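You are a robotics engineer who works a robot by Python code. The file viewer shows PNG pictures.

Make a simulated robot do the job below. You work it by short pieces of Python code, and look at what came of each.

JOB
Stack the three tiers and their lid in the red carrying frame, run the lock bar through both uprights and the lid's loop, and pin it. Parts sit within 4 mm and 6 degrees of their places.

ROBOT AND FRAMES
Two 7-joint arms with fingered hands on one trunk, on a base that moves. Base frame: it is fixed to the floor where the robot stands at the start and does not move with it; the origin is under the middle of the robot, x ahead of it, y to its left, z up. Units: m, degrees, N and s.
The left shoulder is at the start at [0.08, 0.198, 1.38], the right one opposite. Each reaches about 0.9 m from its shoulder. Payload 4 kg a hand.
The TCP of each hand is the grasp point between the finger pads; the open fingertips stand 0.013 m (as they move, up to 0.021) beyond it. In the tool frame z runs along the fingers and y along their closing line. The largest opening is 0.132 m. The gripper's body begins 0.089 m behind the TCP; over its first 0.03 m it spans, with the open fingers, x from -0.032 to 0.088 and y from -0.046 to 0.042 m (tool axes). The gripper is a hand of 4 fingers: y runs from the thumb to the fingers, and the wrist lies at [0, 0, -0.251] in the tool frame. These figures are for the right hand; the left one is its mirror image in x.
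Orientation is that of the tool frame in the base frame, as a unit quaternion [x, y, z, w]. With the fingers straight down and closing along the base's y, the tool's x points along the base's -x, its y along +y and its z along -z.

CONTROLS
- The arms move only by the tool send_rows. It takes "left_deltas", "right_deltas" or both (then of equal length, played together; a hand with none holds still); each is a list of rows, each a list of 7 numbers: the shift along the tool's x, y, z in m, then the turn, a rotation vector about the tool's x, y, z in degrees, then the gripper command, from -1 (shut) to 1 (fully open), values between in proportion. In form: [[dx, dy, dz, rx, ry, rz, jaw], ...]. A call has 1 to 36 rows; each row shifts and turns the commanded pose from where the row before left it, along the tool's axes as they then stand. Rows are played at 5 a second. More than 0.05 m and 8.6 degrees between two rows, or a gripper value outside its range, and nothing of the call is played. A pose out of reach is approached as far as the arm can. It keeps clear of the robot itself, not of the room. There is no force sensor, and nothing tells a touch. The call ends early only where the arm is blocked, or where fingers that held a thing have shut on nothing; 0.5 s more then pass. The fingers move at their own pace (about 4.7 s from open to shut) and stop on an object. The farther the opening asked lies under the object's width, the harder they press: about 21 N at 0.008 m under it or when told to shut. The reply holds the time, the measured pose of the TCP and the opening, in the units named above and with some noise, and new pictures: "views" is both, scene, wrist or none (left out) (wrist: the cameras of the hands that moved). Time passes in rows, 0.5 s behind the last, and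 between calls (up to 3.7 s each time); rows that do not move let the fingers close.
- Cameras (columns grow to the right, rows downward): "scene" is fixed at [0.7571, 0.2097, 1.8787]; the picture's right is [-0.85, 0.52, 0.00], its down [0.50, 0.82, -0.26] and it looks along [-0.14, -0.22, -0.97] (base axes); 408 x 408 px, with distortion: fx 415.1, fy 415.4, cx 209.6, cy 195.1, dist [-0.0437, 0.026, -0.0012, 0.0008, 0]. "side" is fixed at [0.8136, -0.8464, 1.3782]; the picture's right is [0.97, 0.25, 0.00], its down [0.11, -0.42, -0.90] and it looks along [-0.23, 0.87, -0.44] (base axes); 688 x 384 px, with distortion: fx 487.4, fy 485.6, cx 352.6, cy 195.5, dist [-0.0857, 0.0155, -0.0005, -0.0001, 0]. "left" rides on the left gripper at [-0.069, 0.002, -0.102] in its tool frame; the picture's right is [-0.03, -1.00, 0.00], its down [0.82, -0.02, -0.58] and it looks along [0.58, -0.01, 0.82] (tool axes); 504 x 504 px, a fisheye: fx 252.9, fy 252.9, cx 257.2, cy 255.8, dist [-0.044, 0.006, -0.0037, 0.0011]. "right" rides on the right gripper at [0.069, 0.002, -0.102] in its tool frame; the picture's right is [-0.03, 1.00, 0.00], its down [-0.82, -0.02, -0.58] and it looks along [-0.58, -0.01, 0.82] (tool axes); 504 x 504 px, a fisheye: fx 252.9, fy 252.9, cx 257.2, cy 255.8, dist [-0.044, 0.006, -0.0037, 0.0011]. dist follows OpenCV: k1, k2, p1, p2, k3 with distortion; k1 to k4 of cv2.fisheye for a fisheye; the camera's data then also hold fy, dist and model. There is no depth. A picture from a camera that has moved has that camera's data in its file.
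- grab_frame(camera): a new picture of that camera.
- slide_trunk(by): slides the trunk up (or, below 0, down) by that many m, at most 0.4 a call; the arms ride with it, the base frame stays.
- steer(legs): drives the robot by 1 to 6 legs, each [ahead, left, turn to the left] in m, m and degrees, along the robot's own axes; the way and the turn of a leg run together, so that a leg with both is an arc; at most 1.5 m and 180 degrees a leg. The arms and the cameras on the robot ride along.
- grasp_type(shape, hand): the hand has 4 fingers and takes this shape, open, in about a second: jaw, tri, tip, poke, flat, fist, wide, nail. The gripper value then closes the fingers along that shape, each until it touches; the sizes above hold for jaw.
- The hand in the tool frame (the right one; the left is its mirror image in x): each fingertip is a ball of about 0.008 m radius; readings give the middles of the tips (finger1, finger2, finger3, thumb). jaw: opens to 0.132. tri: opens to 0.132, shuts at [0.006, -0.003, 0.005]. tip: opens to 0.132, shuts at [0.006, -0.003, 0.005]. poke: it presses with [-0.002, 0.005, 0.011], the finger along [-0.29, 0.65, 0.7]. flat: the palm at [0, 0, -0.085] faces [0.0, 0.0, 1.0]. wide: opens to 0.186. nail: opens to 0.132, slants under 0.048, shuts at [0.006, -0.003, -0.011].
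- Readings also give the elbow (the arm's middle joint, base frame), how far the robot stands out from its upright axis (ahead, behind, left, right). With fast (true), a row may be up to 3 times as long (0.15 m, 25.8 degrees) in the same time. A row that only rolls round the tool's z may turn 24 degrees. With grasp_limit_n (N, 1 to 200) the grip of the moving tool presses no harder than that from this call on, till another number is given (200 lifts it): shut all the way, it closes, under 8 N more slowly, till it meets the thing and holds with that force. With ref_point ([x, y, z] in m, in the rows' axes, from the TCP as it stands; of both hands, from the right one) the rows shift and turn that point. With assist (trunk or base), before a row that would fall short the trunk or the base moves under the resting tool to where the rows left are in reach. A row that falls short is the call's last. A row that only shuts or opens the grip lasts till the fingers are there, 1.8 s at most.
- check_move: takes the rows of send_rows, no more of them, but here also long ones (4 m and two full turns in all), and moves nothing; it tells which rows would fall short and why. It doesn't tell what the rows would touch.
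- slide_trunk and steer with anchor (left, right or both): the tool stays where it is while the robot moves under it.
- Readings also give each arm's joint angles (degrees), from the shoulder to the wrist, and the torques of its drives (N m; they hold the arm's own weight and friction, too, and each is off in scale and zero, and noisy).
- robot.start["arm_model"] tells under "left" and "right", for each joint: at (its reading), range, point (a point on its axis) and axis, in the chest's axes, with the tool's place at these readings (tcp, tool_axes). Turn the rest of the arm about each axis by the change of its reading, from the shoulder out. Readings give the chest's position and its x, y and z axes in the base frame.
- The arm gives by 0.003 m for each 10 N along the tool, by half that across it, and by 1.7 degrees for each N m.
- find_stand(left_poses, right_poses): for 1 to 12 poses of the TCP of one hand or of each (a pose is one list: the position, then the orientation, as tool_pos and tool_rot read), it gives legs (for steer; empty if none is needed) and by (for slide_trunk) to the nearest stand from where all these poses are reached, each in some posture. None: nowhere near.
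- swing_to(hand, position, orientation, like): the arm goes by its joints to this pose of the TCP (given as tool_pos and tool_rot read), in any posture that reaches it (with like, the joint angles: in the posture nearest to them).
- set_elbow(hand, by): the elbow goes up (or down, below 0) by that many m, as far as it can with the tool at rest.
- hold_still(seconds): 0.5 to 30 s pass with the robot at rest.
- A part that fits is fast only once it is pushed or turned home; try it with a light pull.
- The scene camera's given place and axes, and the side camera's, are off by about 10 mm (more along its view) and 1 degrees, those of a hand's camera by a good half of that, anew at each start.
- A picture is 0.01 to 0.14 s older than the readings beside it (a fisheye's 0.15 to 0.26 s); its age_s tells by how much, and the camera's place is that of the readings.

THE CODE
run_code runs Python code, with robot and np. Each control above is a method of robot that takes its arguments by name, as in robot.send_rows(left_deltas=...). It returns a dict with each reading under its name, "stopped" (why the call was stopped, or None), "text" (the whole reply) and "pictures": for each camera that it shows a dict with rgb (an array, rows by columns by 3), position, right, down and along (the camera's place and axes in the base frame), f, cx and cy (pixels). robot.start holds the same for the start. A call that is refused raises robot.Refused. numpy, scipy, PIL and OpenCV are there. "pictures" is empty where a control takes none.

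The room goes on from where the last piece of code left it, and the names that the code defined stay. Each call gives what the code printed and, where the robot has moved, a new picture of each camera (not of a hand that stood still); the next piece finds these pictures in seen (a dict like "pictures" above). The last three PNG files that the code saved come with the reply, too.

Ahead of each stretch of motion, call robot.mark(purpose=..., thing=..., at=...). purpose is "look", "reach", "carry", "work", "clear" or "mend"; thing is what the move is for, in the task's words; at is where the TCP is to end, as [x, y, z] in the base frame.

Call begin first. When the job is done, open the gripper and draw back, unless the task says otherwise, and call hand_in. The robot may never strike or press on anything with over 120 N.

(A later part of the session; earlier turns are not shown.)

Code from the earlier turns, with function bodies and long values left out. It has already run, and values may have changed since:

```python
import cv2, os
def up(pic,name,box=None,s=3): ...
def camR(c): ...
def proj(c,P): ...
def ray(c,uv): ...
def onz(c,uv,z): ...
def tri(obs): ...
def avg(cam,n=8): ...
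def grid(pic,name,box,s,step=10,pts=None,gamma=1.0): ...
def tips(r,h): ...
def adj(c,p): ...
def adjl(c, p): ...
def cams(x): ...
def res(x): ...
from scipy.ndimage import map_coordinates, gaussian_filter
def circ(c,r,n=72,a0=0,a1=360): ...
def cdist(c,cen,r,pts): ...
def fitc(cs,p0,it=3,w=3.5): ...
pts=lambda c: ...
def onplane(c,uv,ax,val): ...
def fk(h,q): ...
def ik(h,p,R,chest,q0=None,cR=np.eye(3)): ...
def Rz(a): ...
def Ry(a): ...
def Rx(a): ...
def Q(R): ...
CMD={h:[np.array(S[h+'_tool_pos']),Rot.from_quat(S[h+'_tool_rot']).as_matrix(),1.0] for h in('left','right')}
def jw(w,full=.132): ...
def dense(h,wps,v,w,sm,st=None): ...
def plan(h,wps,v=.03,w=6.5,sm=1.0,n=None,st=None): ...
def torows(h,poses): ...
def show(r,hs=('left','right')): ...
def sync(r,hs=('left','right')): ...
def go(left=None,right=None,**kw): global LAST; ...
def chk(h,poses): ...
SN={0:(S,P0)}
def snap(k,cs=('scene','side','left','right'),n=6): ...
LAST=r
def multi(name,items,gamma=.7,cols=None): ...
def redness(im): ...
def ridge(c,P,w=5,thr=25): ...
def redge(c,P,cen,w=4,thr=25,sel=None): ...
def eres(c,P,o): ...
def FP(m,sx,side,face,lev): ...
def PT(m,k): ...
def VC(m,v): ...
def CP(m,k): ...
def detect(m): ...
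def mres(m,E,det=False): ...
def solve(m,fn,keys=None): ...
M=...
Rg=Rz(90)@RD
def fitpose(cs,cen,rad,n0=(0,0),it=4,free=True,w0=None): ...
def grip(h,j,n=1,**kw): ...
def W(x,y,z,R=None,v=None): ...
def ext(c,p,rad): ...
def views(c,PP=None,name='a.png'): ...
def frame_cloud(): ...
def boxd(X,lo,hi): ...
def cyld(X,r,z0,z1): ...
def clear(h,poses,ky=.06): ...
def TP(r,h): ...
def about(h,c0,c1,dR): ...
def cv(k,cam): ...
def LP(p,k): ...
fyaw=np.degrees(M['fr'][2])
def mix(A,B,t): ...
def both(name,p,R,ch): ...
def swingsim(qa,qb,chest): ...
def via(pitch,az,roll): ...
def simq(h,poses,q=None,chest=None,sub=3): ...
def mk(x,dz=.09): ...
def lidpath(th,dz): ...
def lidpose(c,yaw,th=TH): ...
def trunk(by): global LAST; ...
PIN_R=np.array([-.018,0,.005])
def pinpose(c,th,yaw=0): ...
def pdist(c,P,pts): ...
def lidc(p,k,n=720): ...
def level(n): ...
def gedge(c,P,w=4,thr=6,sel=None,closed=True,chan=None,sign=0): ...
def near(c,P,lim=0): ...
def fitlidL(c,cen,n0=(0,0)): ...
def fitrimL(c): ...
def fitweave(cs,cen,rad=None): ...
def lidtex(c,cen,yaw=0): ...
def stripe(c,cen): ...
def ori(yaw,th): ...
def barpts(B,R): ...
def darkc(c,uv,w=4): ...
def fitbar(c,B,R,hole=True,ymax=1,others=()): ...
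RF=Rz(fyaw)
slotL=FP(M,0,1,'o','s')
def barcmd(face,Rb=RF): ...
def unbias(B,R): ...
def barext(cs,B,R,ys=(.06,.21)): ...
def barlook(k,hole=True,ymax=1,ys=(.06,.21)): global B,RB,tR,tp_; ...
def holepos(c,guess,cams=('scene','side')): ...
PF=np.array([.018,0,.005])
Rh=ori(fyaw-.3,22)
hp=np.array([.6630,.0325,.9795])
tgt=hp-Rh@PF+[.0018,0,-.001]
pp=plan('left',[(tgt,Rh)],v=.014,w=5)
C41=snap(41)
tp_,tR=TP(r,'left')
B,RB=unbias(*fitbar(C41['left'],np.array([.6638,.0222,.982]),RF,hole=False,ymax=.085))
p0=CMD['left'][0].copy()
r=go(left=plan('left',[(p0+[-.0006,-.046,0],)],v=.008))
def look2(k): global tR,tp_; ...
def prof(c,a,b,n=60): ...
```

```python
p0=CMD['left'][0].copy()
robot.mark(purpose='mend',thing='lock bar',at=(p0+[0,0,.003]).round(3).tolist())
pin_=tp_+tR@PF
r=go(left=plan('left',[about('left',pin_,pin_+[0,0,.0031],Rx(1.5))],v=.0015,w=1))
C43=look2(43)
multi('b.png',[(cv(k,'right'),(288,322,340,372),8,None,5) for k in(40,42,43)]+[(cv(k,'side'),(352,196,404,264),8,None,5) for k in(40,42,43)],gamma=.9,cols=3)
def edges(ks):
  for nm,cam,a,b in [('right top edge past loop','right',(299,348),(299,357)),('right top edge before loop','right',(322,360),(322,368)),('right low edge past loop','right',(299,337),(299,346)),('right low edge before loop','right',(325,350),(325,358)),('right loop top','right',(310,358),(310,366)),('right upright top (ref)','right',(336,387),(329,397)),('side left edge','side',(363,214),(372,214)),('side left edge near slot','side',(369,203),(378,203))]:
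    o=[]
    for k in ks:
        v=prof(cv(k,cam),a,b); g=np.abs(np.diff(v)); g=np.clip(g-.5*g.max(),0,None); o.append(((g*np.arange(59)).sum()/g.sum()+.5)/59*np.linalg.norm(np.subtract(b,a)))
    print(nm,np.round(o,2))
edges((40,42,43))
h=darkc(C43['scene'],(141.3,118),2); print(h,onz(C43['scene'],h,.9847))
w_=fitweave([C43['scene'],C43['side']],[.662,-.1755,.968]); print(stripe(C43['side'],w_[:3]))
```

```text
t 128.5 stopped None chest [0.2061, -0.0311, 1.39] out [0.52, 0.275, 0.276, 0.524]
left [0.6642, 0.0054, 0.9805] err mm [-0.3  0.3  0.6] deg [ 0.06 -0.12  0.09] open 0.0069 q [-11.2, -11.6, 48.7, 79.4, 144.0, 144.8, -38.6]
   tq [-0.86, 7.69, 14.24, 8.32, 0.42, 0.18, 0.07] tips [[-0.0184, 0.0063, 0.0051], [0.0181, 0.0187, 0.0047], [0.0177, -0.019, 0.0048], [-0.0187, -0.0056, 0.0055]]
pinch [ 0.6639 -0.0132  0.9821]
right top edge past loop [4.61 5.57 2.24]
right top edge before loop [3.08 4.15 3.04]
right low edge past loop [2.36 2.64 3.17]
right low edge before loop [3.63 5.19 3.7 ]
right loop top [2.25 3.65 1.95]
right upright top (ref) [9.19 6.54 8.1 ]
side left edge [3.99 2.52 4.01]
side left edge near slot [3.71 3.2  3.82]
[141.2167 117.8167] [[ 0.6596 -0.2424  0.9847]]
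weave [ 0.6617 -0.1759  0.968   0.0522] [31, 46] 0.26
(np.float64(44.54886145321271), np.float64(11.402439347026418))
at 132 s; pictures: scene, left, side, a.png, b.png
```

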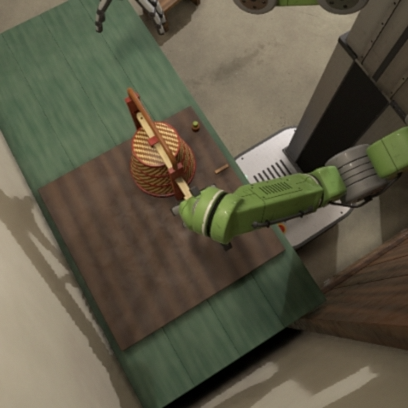

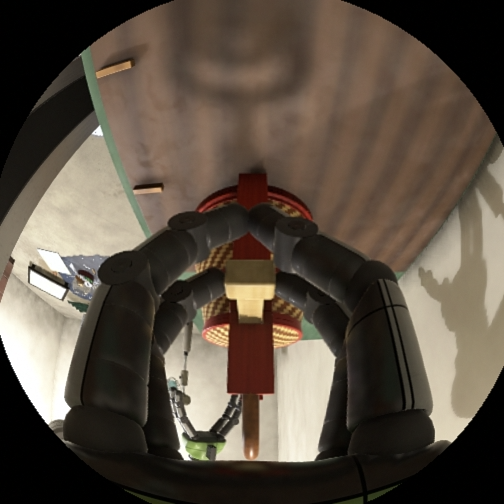

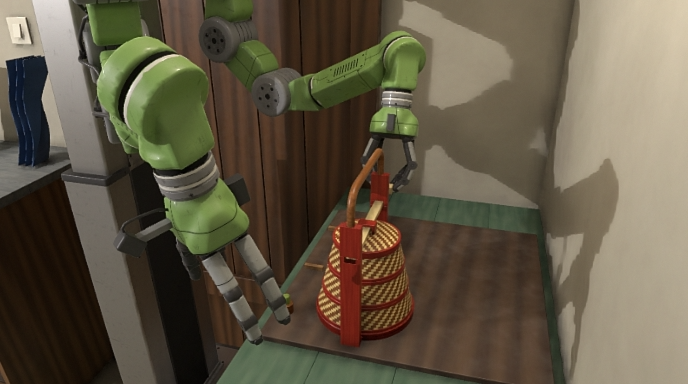

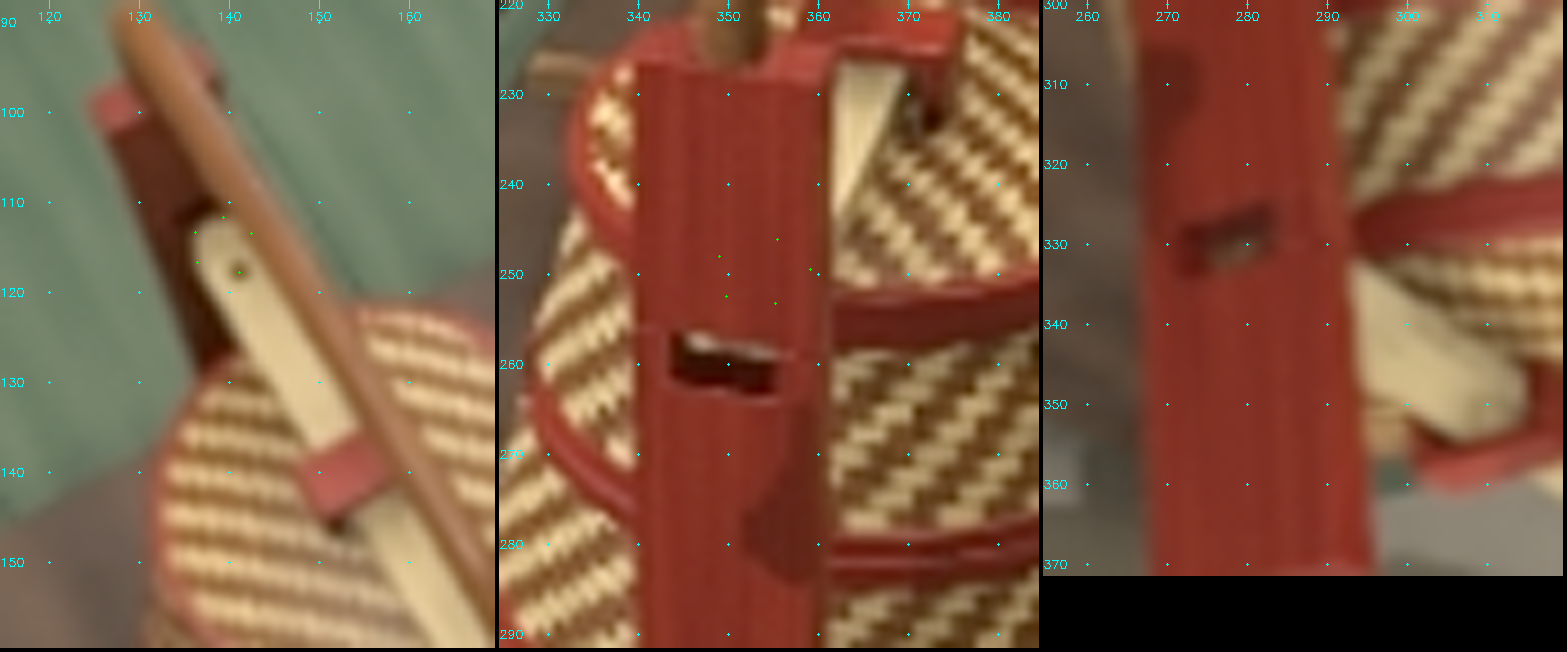

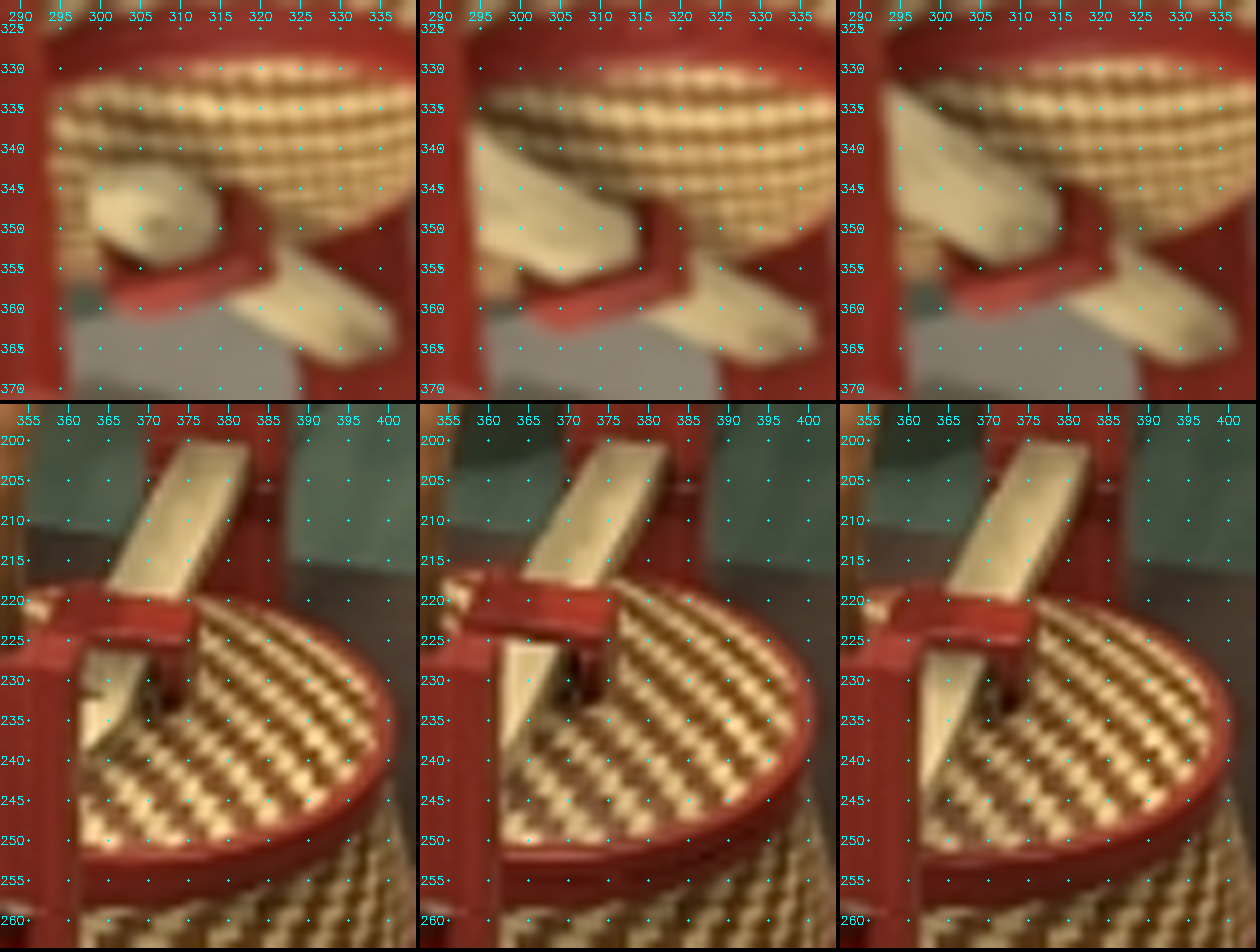

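```python
print('hole in level pose',tri([(cv(40,'scene'),(150.6,133.0)),(cv(40,'side'),(362.6,232.3))]))
robot.mark(purpose='work',thing='lock bar',at=[.6630,-.042,.980])
p0=CMD['left'][0].copy()
r=go(left=plan('left',[(p0+[-.0002,-.013,0],)],v=.004))
C44=look2(44); edges((43,44))
def diffim(a,b,cam,box,s):
    d=np.abs(SN[a][1][cam]['rgb'].astype(float)-SN[b][1][cam]['rgb'].astype(float)); return (np.clip(d*5,0,255).astype(np.uint8),box,s,None,0)
multi('b.png',[diffim(43,44,'side',(300,140,430,350),3),(C44['left'],(200,240,300,400),4,None,0)],gamma=1)
```

```text
hole in level pose (array([ 0.6602, -0.1975,  0.9838]), [array([-0.,  0.]), array([-0.1, -0. ])])
t 133.4 stopped None chest [0.2061, -0.0311, 1.39] out [0.519, 0.275, 0.278, 0.524]
left [0.6624, -0.0078, 0.9808] err mm [-1.9  0.1  0.9] deg [-0.02 -0.04  0.07] open 0.0069 q [-13.0, -10.7, 47.7, 79.6, 144.7, 143.7, -36.1]
   tq [-0.38, 8.0, 14.17, 8.37, 0.51, 0.12, 0.1] tips [[-0.0184, 0.0063, 0.0051], [0.0181, 0.0187, 0.0047], [0.0177, -0.019, 0.0048], [-0.0187, -0.0056, 0.0055]]
pinch [ 0.6621 -0.0264  0.9824]
right top edge past loop [2.24 2.35]
right top edge before loop [3.04 2.88]
right low edge past loop [3.17 1.78]
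right low edge before loop [3.7  3.58]
right loop top [1.95 1.88]
right upright top (ref) [8.1  9.16]
side left edge [4.01 3.67]
side left edge near slot [3.82 3.51]
at 136 s; pictures: scene, left, side, a.png, b.png
```

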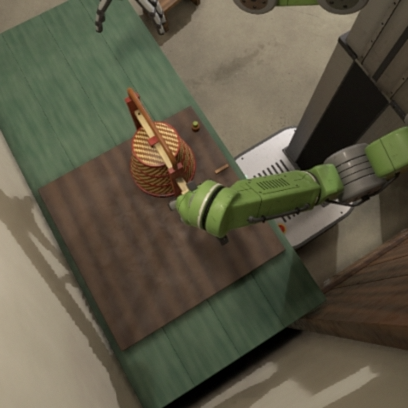

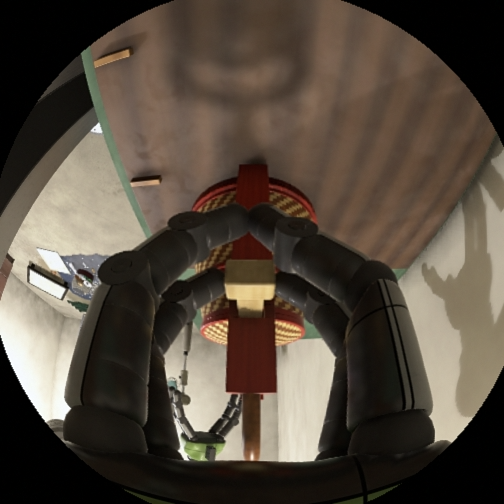

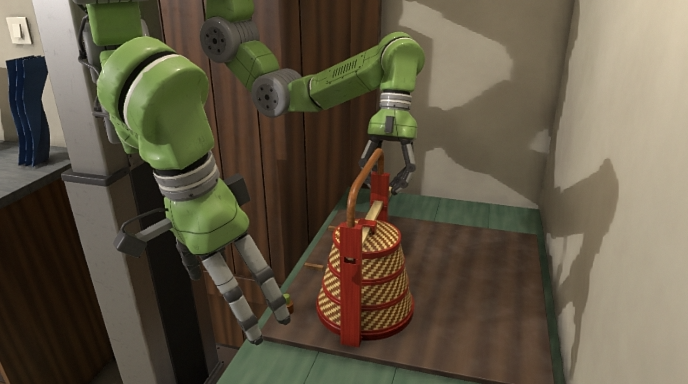

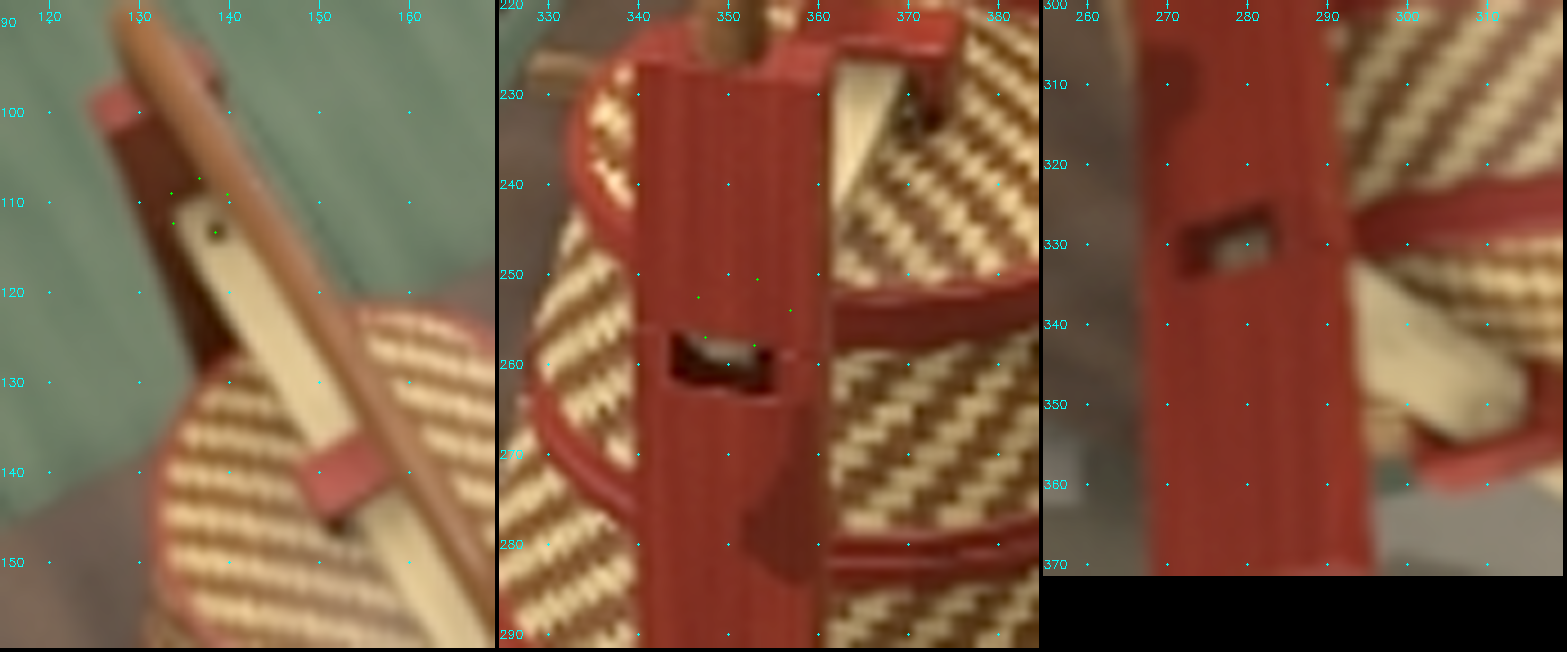

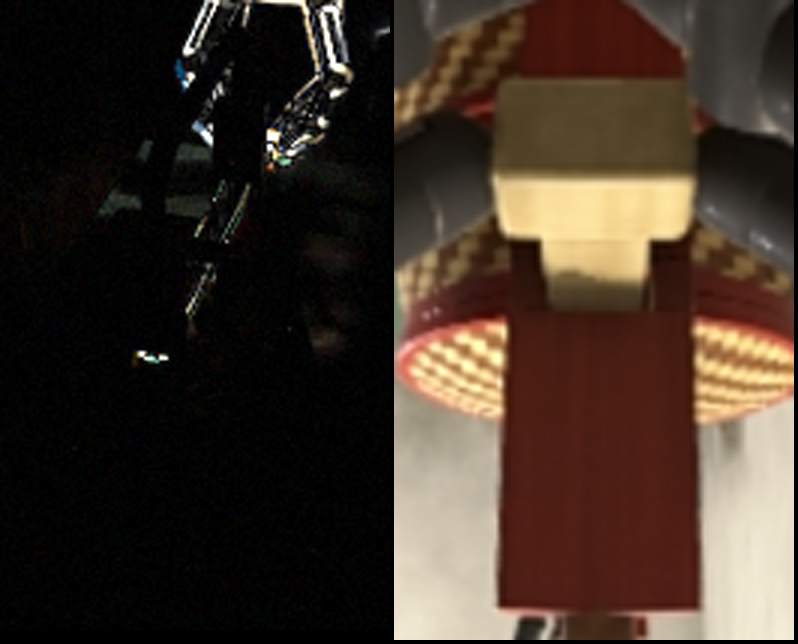

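```python
p0=CMD['left'][0].copy()
pp=plan('left',[(p0+[0,-.0328,0],)],v=.006); clear('left',pp)
r=go(left=pp)
C45=look2(45)
multi('b.png',[diffim(44,45,'side',(300,140,430,350),3),(C45['left'],(205,245,295,325),8,None,10)],gamma=1)
```

```text
clear mm {'fingers': (11.0, 7), 'tips': (1.0, 7), 'palm': (26.0, 7), 'box': (10.0, 7), 'cam': (61.0, 7), 'neck': (47.0, 7), 'wrist': (96.0, 7), 'arm2d': (77.0, 7)}
t 140.1 stopped None chest [0.2061, -0.0311, 1.39] out [0.517, 0.275, 0.282, 0.524]
left [0.6623, -0.0405, 0.9818] err mm [-2.   0.2  1.9] deg [ 0.06 -0.12  0.09] open 0.0069 q [-17.7, -7.8, 45.2, 79.5, 146.0, 140.9, -29.7]
   tq [-0.46, 7.94, 15.08, 8.73, 0.56, 0.33, 0.02] tips [[-0.0184, 0.0063, 0.0051], [0.0181, 0.0187, 0.0047], [0.0177, -0.019, 0.0048], [-0.0187, -0.0056, 0.0055]]
pinch [ 0.662  -0.0591  0.9834]
at 143 s; pictures: scene, left, side, a.png, b.png
```

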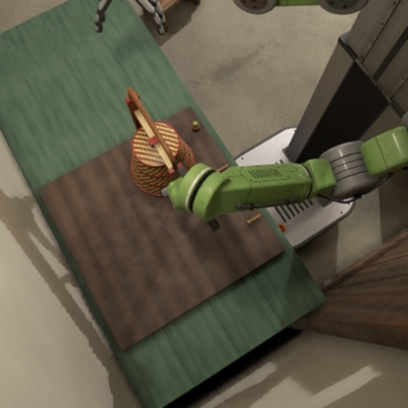

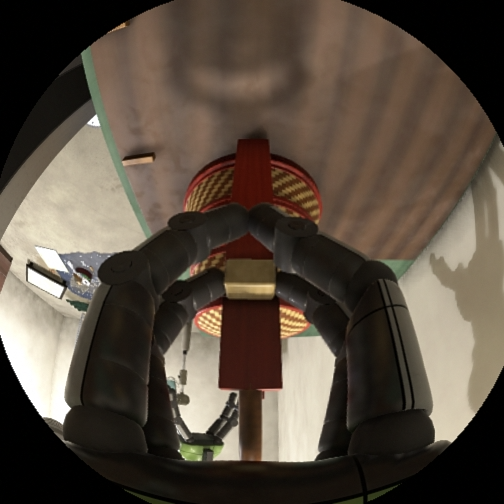

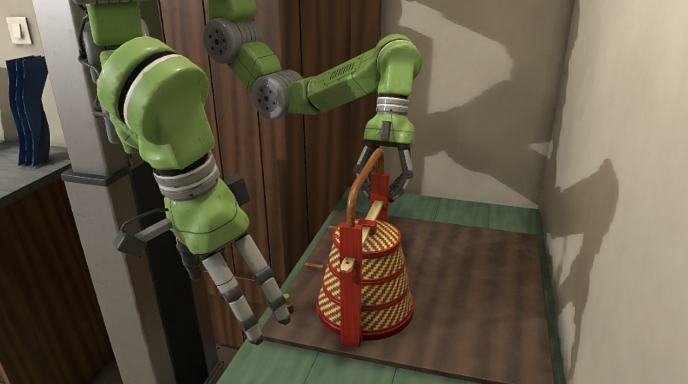

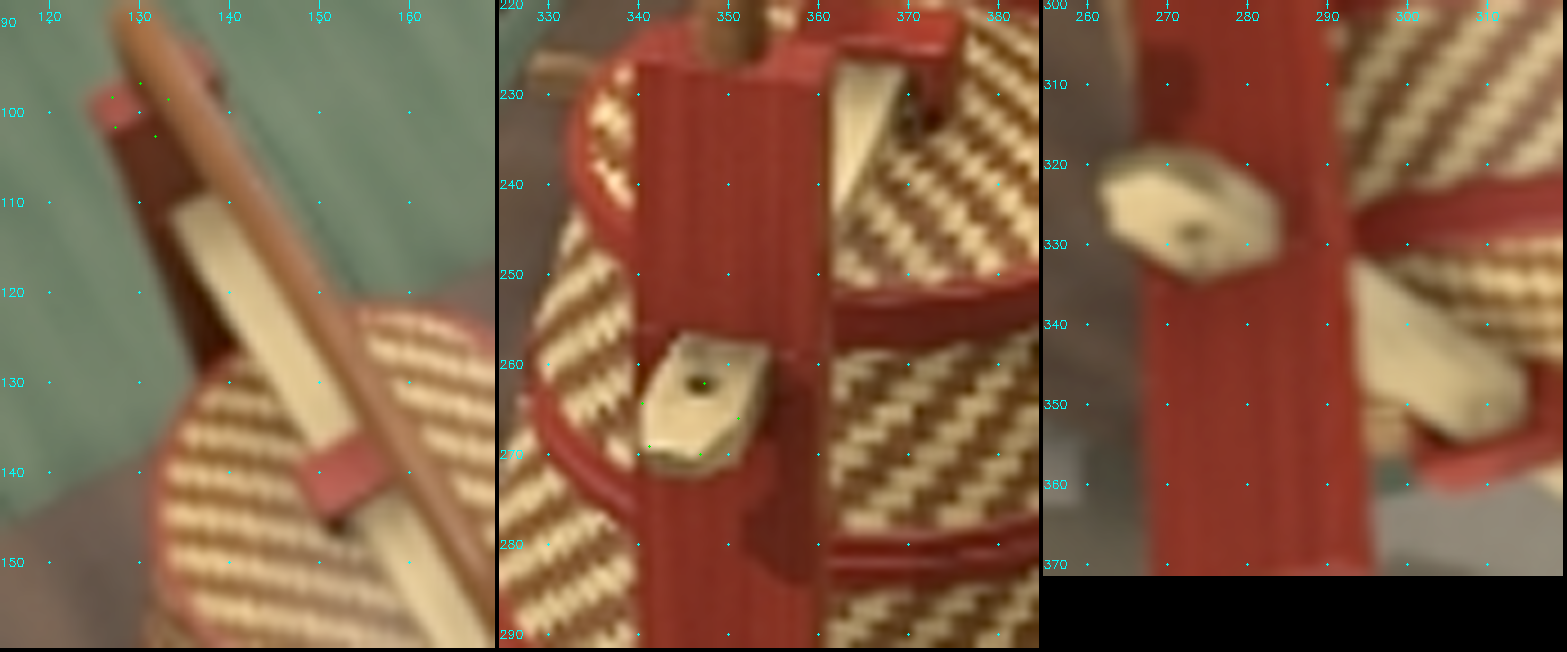

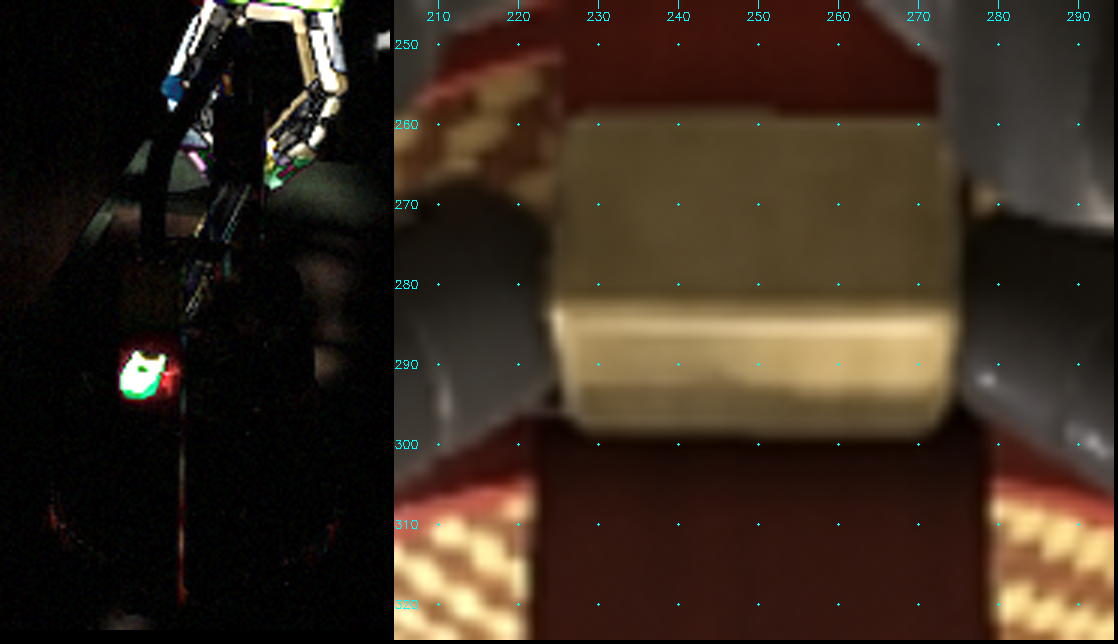

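```python
p0=CMD['left'][0].copy(); R0=CMD['left'][1]
r=go(left=[(p0+[.0003,-.0008,-.0003],R0,-1),(p0+[.0005,-.0015,-.0005],R0,-1)])
C46=snap(46,n=10)
def shift(a,b,cam,box):
    f=lambda k:SN[k][1][cam]['rgb'][box[1]:box[3],box[0]:box[2]].astype(np.float32).mean(2)
    W_=np.eye(2,3,dtype=np.float32); _,W_=cv2.findTransformECC(f(a),f(b),W_,cv2.MOTION_TRANSLATION,(3,100,1e-6),None,1); return W_[:,2].round(2)
for a,b in((44,45),(45,46)): print(a,b,'handle',shift(a,b,'side',(343,178,362,208)),'tray',shift(a,b,'side',(335,325,385,352)),'scene top',shift(a,b,'scene',(120,84,142,104)))
for k in(45,46): h=darkc(cv(k,'side'),(346.6,262),3); print(k,h,onz(cv(k,'side'),h,.984))
multi('b.png',[diffim(45,46,'side',(300,140,430,350),3),(C46['left'],(205,245,295,325),8,None,10)],gamma=1)
multi('a.png',[(cv(0,'right'),(268,255,302,295),12,None,5),(cv(0,'side'),(272,286,300,318),14,None,5),(cv(2,'right'),(350,228,382,266),12,None,5)],gamma=.8)
```

```text
t 145.7 stopped None chest [0.2059, -0.0308, 1.39] out [0.516, 0.275, 0.282, 0.523]
left [0.6623, -0.0409, 0.9815] err mm [-2.5  1.3  2.1] deg [ 0.06 -0.12  0.09] open 0.0069 q [-17.8, -7.8, 45.0, 79.5, 146.2, 140.7, -29.5]
   tq [-1.55, 7.85, 13.94, 8.62, 0.94, 0.38, 0.09] tips [[-0.0184, 0.0063, 0.0051], [0.0181, 0.0187, 0.0047], [0.0177, -0.019, 0.0048], [-0.0187, -0.0056, 0.0055]]
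44 45 handle [-0.01  0.06] tray [0.03 0.02] scene top [-0.03 -0.01]
45 46 handle [-0.03  0.02] tray [-0.03  0.03] scene top [0.   0.01]
45 [346.912  262.4577] [[ 0.6586 -0.2884  0.984 ]]
46 [346.9699 262.5033] [[ 0.6587 -0.2885  0.984 ]]
at 150 s; pictures: scene, side, b.png, a.png
```

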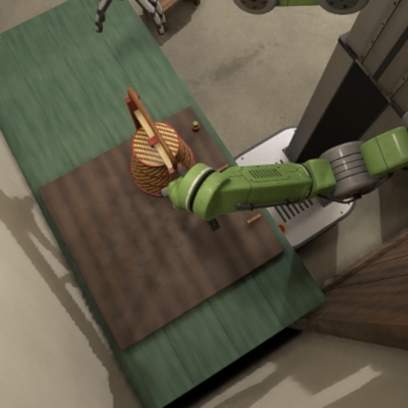

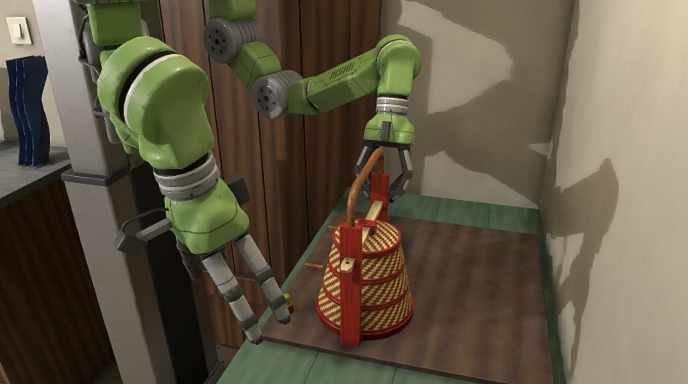

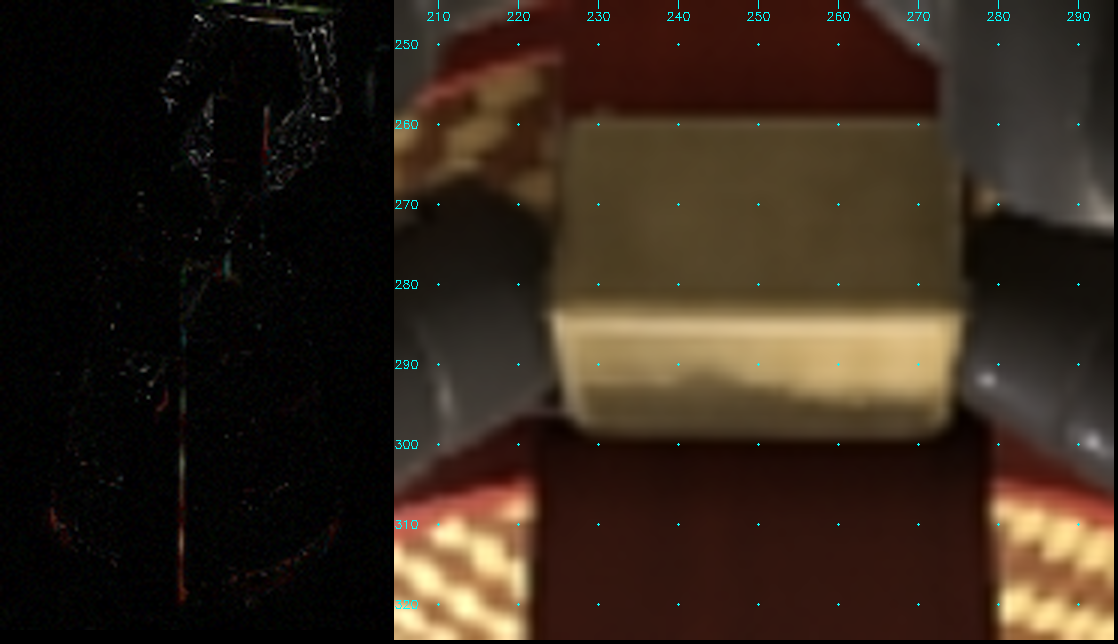

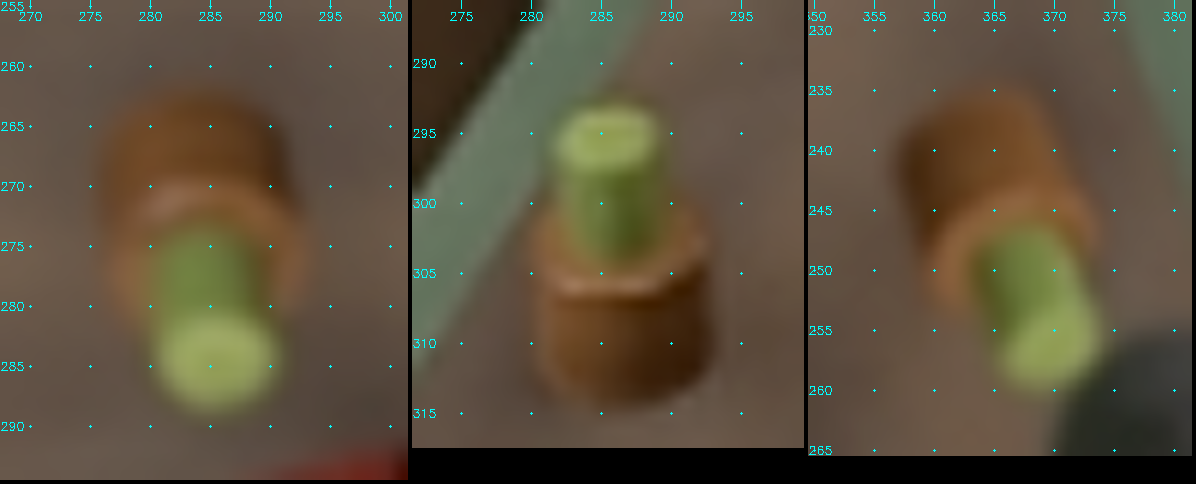

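```python
THP=20
def pinpose(c,th=THP,yaw=0): R=Rz(yaw)@Rx(th)@Rg; return (np.array(c)-R@PIN_R,R)
gp=np.array([.5276,-.2220,.8405]); jp=jw(.028)
p0=CMD['left'][0].copy(); R0=CMD['left'][1]
stL=[p0+[0,.001,0],R0,jw(.045)]
pr=plan('right',[(*pinpose([.535,-.27,.935],17,-8),jp),(*pinpose(gp+[0,0,.05]),jp,.02),(*pinpose(gp+[0,0,.036]),jp,.012)],v=.018,w=4)
pl=plan('left',[(p0+[0,.04,.003],R0,jw(.06),.012),([.60,.09,1.0],Rg,jw(.08))],st=stL,n=len(pr))
clear('right',pr,.085); clear('left',pl,.07)
a=robot.check_move(right_deltas=torows('right',pr+[(*pinpose(gp),jp)]))['text']; b=robot.check_move(left_deltas=torows('left',pl))['text']; print(len(pr),a,b)
```

```text
clear mm {'fingers': (25.0, 11), 'tips': (68.0, 9), 'palm': (65.0, 11), 'box': (93.0, 9), 'cam': (101.0, 15), 'neck': (81.0, 17), 'wrist': (70.0, 17), 'arm2d': (86.0, 16)}
clear mm {'fingers': (12.0, 0), 'tips': (1.0, 0), 'palm': (27.0, 0), 'box': (10.0, 0), 'cam': (61.0, 0), 'neck': (47.0, 0), 'wrist': (96.0, 0), 'arm2d': (78.0, 0)}
18 every row is in reach
right fingertips at the last pose, as now bent (base frame): [[0.453, -0.256, 0.827], [0.453, -0.222, 0.839], [0.601, -0.222, 0.84], [0.601, -0.256, 0.827]] every row is in reach
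left fingertips at the last pose, as now bent (base frame): [[0.591, 0.108, 0.996], [0.579, 0.072, 0.996], [0.617, 0.072, 0.996], [0.604, 0.109, 0.996]]
at 153 s; pictures: scene, side
```

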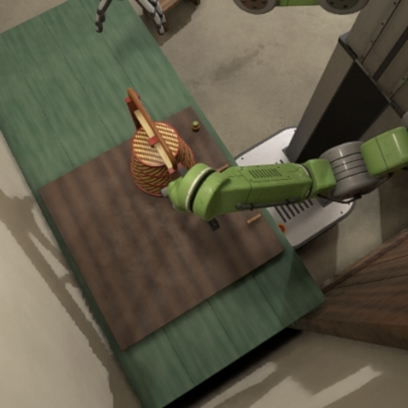

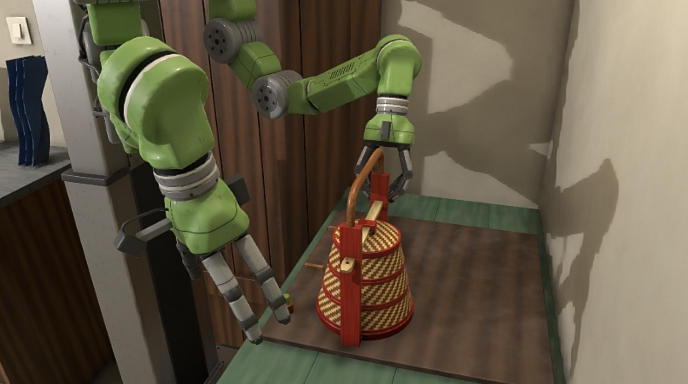

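```python
robot.mark(purpose='clear',thing='lock bar',at=[.60,.09,1.0])
r=go(left=[tuple(stL)]*2,grasp_limit_n=200)
assert r['left_opening']>.035
robot.mark(purpose='reach',thing='pin',at=pinpose(gp)[0].round(3).tolist())
r=go(left=pl,right=pr)
C47=snap(47); tp_,tR=TP(r,'right'); print('pinch',tp_+tR@PIN_R)
h=darkc(C47['side'],(346.6,262),3); print(h,onz(C47['side'],h,.984))
def pinpts(top,R=np.eye(3)): return np.vstack([circ([0,0,0],.006,16),circ([0,0,-.017],.006,16)])@R.T+top
grid(C47['right'],'a.png',(190,185,330,310),8,gamma=.8,pts=proj(C47['right'],np.vstack([pinpts(M['pin']),tips(r,'right')])));
```

```text
t 154.0 stopped None chest [0.2061, -0.0312, 1.39] out [0.526, 0.275, 0.282, 0.524]
left [0.6629, -0.0403, 0.9798] err mm [-1.9  0.9  0.4] deg [ 0.06 -0.12  0.09] open 0.0448 q [-17.7, -7.7, 45.0, 79.5, 146.3, 140.7, -29.6]
   tq [-0.33, 8.05, 14.48, 8.57, 0.36, 0.15, 0.05] tips [[-0.0183, 0.0307, 0.006], [0.0179, 0.0298, 0.0046], [0.0188, -0.0303, 0.0049], [-0.0187, -0.0309, 0.0044]]
time_s: 156.4
left_tool_pos: [0.6627, -0.0112, 0.9816]
left_tool_rot: [-0.69, 0.702, -0.123, -0.123]
left_opening: 0.0763
left_shape: jaw
left_fingertips: [[-0.0175, 0.0457, 0.006], [0.0179, 0.0469, 0.0044], [0.0182, -0.046, 0.0049], [-0.0198, -0.0472, 0.0048]]
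left_joint angles: [-13.6, -12.8, 53.0, 76.2, 145.0, 142.6, -35.0]
left_joint torques: [-0.69, 7.48, 14.84, 8.84, 0.29, 0.18, 0.09]
left_elbow: [0.3796, 0.1411, 1.1144]
right_tool_pos: [0.5467, -0.3646, 0.9814]
right_tool_rot: [-0.562, 0.817, 0.073, 0.104]
right_opening: 0.0319
right_shape: jaw
right_fingertips: [[0.0176, 0.0189, 0.0043], [-0.018, 0.0186, 0.0041], [-0.0188, -0.0188, 0.0042], [0.0171, -0.0259, 0.0044]]
right_joint angles: [39.4, -42.1, 76.8, 77.6, 126.9, 157.6, -80.5]
right_joint torques: [0.36, 4.24, 12.9, 4.16, 0.14, 0.26, -0.14]
right_elbow: [0.2943, -0.2328, 1.1435]
left joints allow a turn about the tool's z of: [140.0, -220.0]
right joints allow a turn about the tool's z of: [250.0, 0.0]
trunk travel left (down, up): [-0.794, 0.046]
robot x, y, heading: [0.2047, -0.0296, 0.1]
stands out: [0.532, 0.275, 0.279, 0.454]
chest position: [0.2074, -0.0313, 1.3839]
chest axes: [[1.0, 0.0012, -0.0015], [-0.0012, 1.0, 0.0007], [0.0015, -0.0007, 1.0]]
stopped in row 9 (right hand): the arm was blocked; the commanded pose is now the measured one
t 156.4 stopped stopped in row 9 (right hand): the arm was blocked; the commanded pose is now the measured one chest [0.2074, -0.0313, 1.3839] out [0.532, 0.275, 0.279, 0.454]
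left [0.6627, -0.0112, 0.9816] err mm [  62.7 -101.2  -18.4] deg [-20.04   0.    -0.98] open 0.0763 q [-13.6, -12.8, 53.0, 76.2, 145.0, 142.6, -35.0]
   tq [-0.69, 7.48, 14.84, 8.84, 0.29, 0.18, 0.09] tips [[-0.0175, 0.0457, 0.006], [0.0179, 0.0469, 0.0044], [0.0182, -0.046, 0.0049], [-0.0198, -0.0472, 0.0048]]
right [0.5467, -0.3646, 0.9814] err mm [  19.1 -124.   106.4] deg [ -5.31   1.12 -20.91] open 0.0319 q [39.4, -42.1, 76.8, 77.6, 126.9, 157.6, -80.5]
   tq [0.36, 4.24, 12.9, 4.16, 0.14, 0.26, -0.14] tips [[0.0176, 0.0189, 0.0043], [-0.018, 0.0186, 0.0041], [-0.0188, -0.0188, 0.0042], [0.0171, -0.0259, 0.0044]]
pinch [ 0.5534 -0.3472  0.9811]
[347.0678 262.2853] [[ 0.6587 -0.2879  0.984 ]]
at 156 s; pictures: scene, right, left, side, a.png
```

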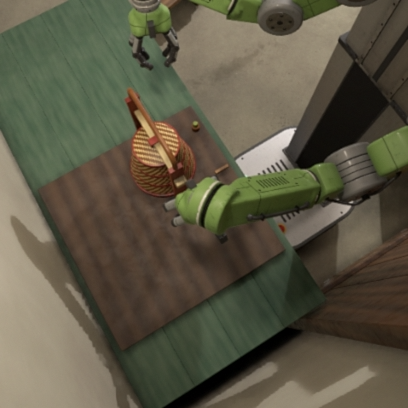

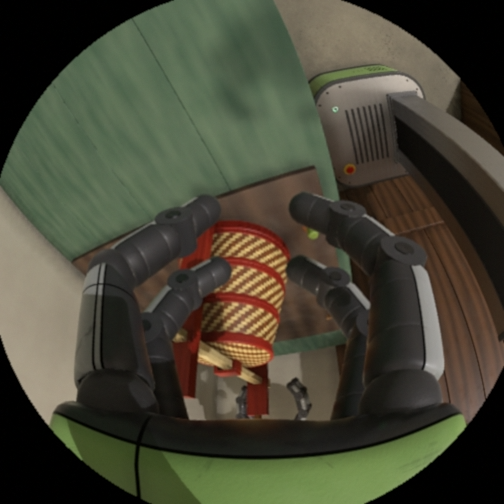

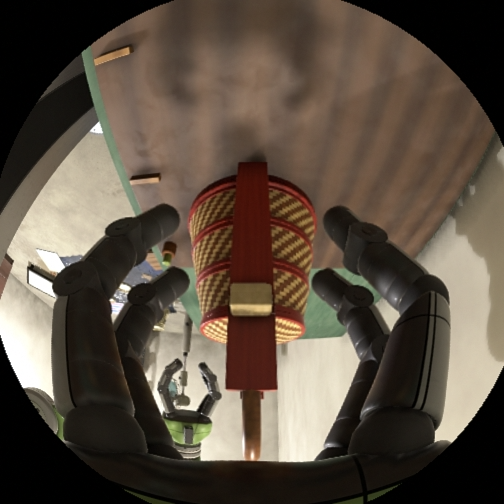

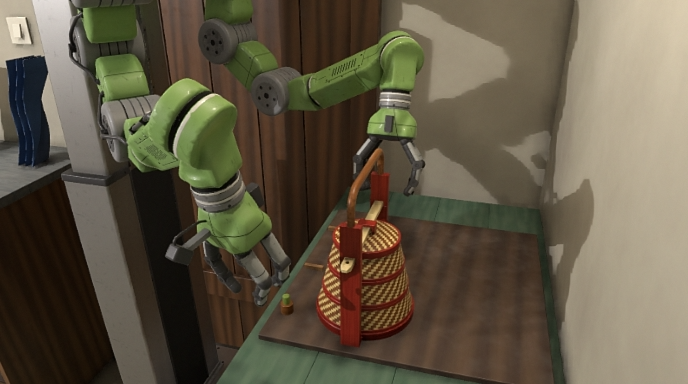

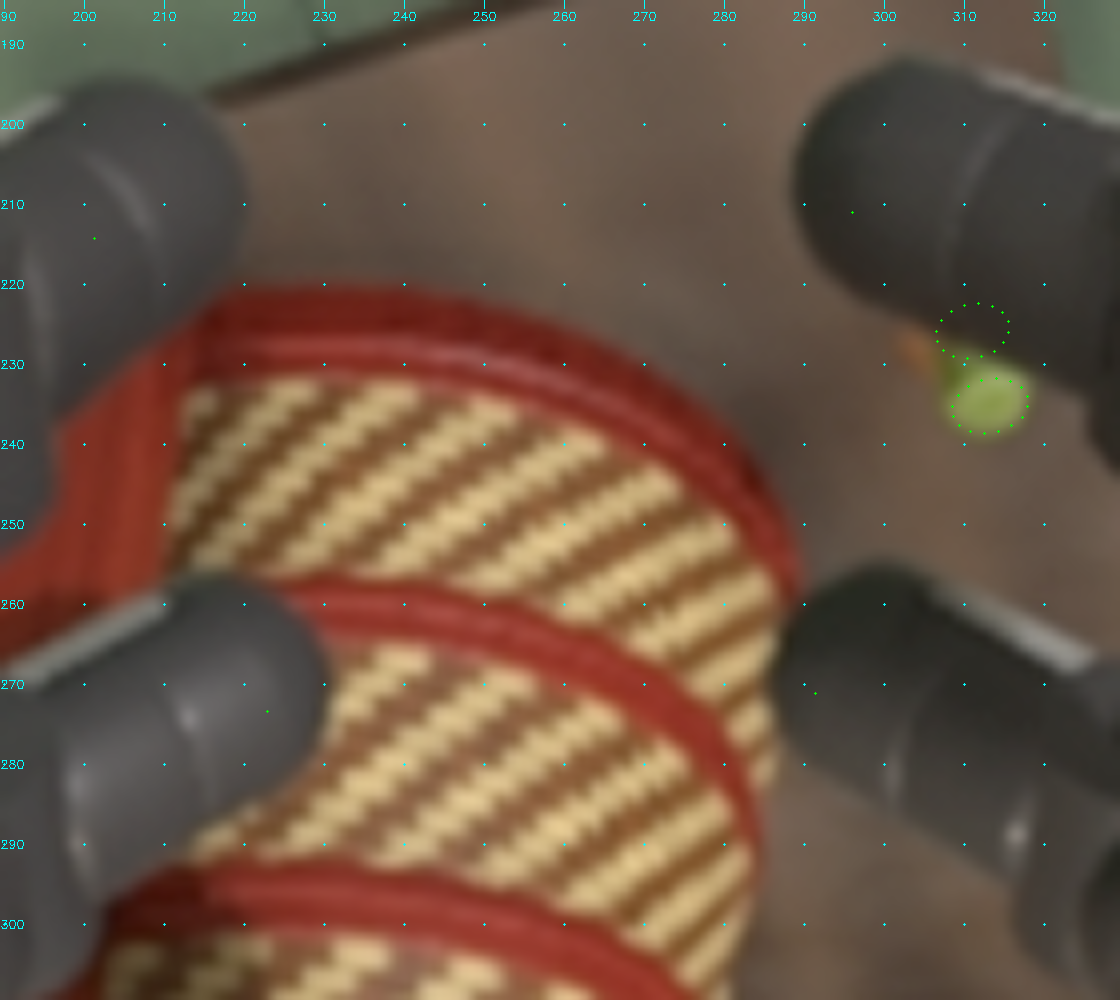

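```python
CMD['left'][2]=jw(.08); CMD['right'][2]=jp
def inward(q): return (.168*np.sin(np.radians(-q[:,1]))*np.sin(np.radians(q[:,0]))).round(3)
opts={'straight':[(*pinpose([.535,-.27,.935],17,-8),jp)],'upright':[(*pinpose([.552,-.30,.95],8,-12),jp),pinpose([.535,-.25,.915],13,-4)]}
PR={}
for k,w in opts.items():
    PR[k]=plan('right',w+[(*pinpose(gp+[0,0,.05]),jp,.02),(*pinpose(gp+[0,0,.036]),jp,.012)],v=.018,w=4)
    print(k); clear('right',PR[k],.065); chk('right',PR[k]); print(inward(simq('right',PR[k])))
for a in(-8,8): print(a,robot.check_move(right_deltas=[[0,0,0,0,0,a,jp]]*3)['text'].split('\n')[0])
multi('a.png',[(C47['side'],(20,0,260,200),3,None,0),(C47['scene'],(220,0,408,150),4,None,0)],gamma=.6)
```

```text
straight
clear mm {'fingers': (43.0, 5), 'tips': (68.0, 4), 'palm': (65.0, 5), 'box': (94.0, 3), 'cam': (101.0, 9), 'neck': (81.0, 11), 'wrist': (70.0, 11), 'arm2d': (86.0, 10)}
12 rows: every row is in reach
right fingertips at the last pose, as now bent (base frame): [[0.509, -0.258, 0.865], [0.509, -0.224, 0.878], [0.547, -0.224, 0.878], [0.554, -0.258, 0.865]]
[0.071 0.07  0.068 0.066 0.063 0.059 0.055 0.05  0.046 0.042 0.041 0.041]
upright
clear mm {'fingers': (35.0, 4), 'tips': (60.0, 4), 'palm': (53.0, 4), 'box': (81.0, 3), 'cam': (96.0, 6), 'neck': (78.0, 6), 'wrist': (70.0, 11), 'arm2d': (84.0, 6)}
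12 rows: every row is in reach
right fingertips at the last pose, as now bent (base frame): [[0.509, -0.258, 0.866], [0.509, -0.224, 0.878], [0.547, -0.224, 0.878], [0.554, -0.258, 0.865]]
[0.07  0.066 0.059 0.053 0.049 0.047 0.045 0.043 0.042 0.042 0.041 0.041]
-8 every row is in reach
8 every row is in reach
at 156 s; pictures: scene, side, a.png
```

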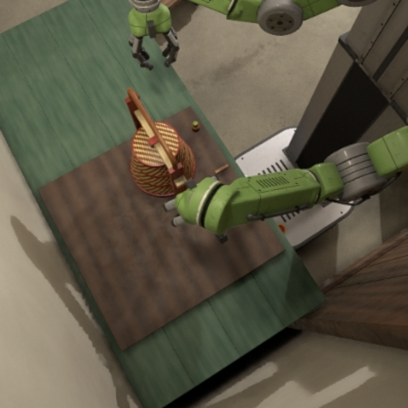

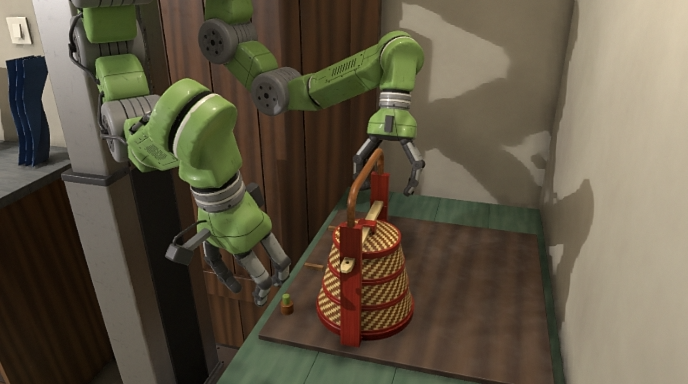

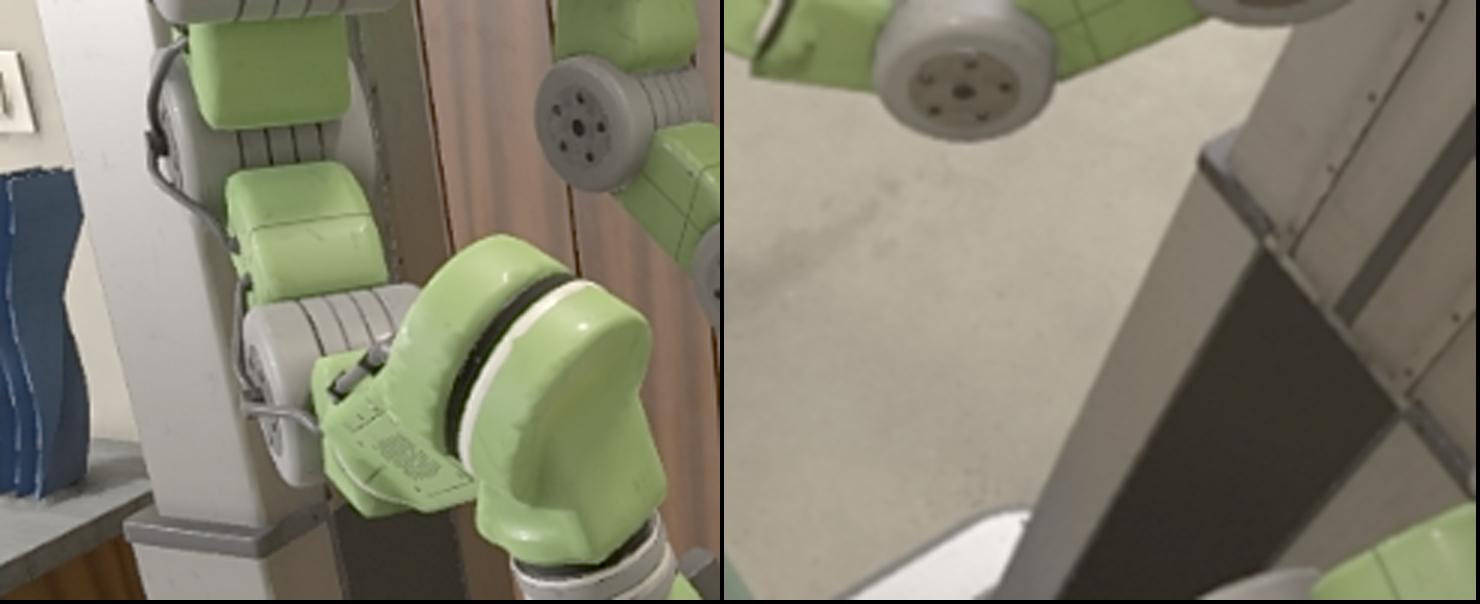

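```python
pr=plan('right',[(*pinpose([.558,-.315,.96],7,-15),jp),pinpose([.54,-.255,.92],12,-5),(*pinpose(gp+[0,0,.05],18),jp,.02),(*pinpose(gp+[0,0,.034]),jp,.012)],v=.016,w=4)
pl=plan('left',[([.655,.02,.985],),([.60,.09,1.0],Rg,jw(.08))],n=len(pr))
clear('right',pr,.065); chk('right',pr)
r=go(left=pl,right=pr)
C48=snap(48); tp_,tR=TP(r,'right'); print('pinch',tp_+tR@PIN_R)
grid(C48['right'],'a.png',(190,185,330,310),8,gamma=.8,pts=proj(C48['right'],np.vstack([pinpts(M['pin']),tips(r,'right')])));
```

```text
clear mm {'fingers': (33.0, 5), 'tips': (57.0, 4), 'palm': (51.0, 5), 'box': (77.0, 3), 'cam': (94.0, 7), 'neck': (75.0, 7), 'wrist': (70.0, 12), 'arm2d': (81.0, 7)}
13 rows: every row is in reach
right fingertips at the last pose, as now bent (base frame): [[0.509, -0.258, 0.864], [0.509, -0.224, 0.876], [0.547, -0.224, 0.876], [0.554, -0.258, 0.863]]
t 160.2 stopped None chest [0.2056, -0.0314, 1.3879] out [0.468, 0.275, 0.288, 0.352]
left [0.5999, 0.0894, 1.0005] err mm [-0.1 -0.6  0.5] deg [-0.24 -0.24  0.24] open 0.0788 q [-14.0, -39.2, 79.8, 74.8, 115.3, 153.5, -50.6]
   tq [-0.66, 3.93, 14.47, 9.14, 0.02, -0.08, 0.09] tips [[-0.0182, 0.047, 0.0068], [0.0179, 0.0468, 0.0044], [0.018, -0.0481, 0.0048], [-0.02, -0.0481, 0.005]]
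right [0.5278, -0.241, 0.8728] err mm [ 0.2 -0.4 -0.2] deg [-0.29 -0.01  0.08] open 0.0275 q [22.1, -38.9, 47.1, 91.2, 148.9, 134.7, -68.1]
   tq [-0.1, 2.39, 9.92, 4.38, 0.27, 0.24, -0.07] tips [[0.018, 0.0215, 0.0051], [-0.0173, 0.0223, 0.0056], [-0.0179, -0.0215, 0.0048], [0.0182, -0.0217, 0.0054]]
pinch [ 0.5278 -0.2224  0.8742]
at 160 s; pictures: scene, right, left, side, a.png
```

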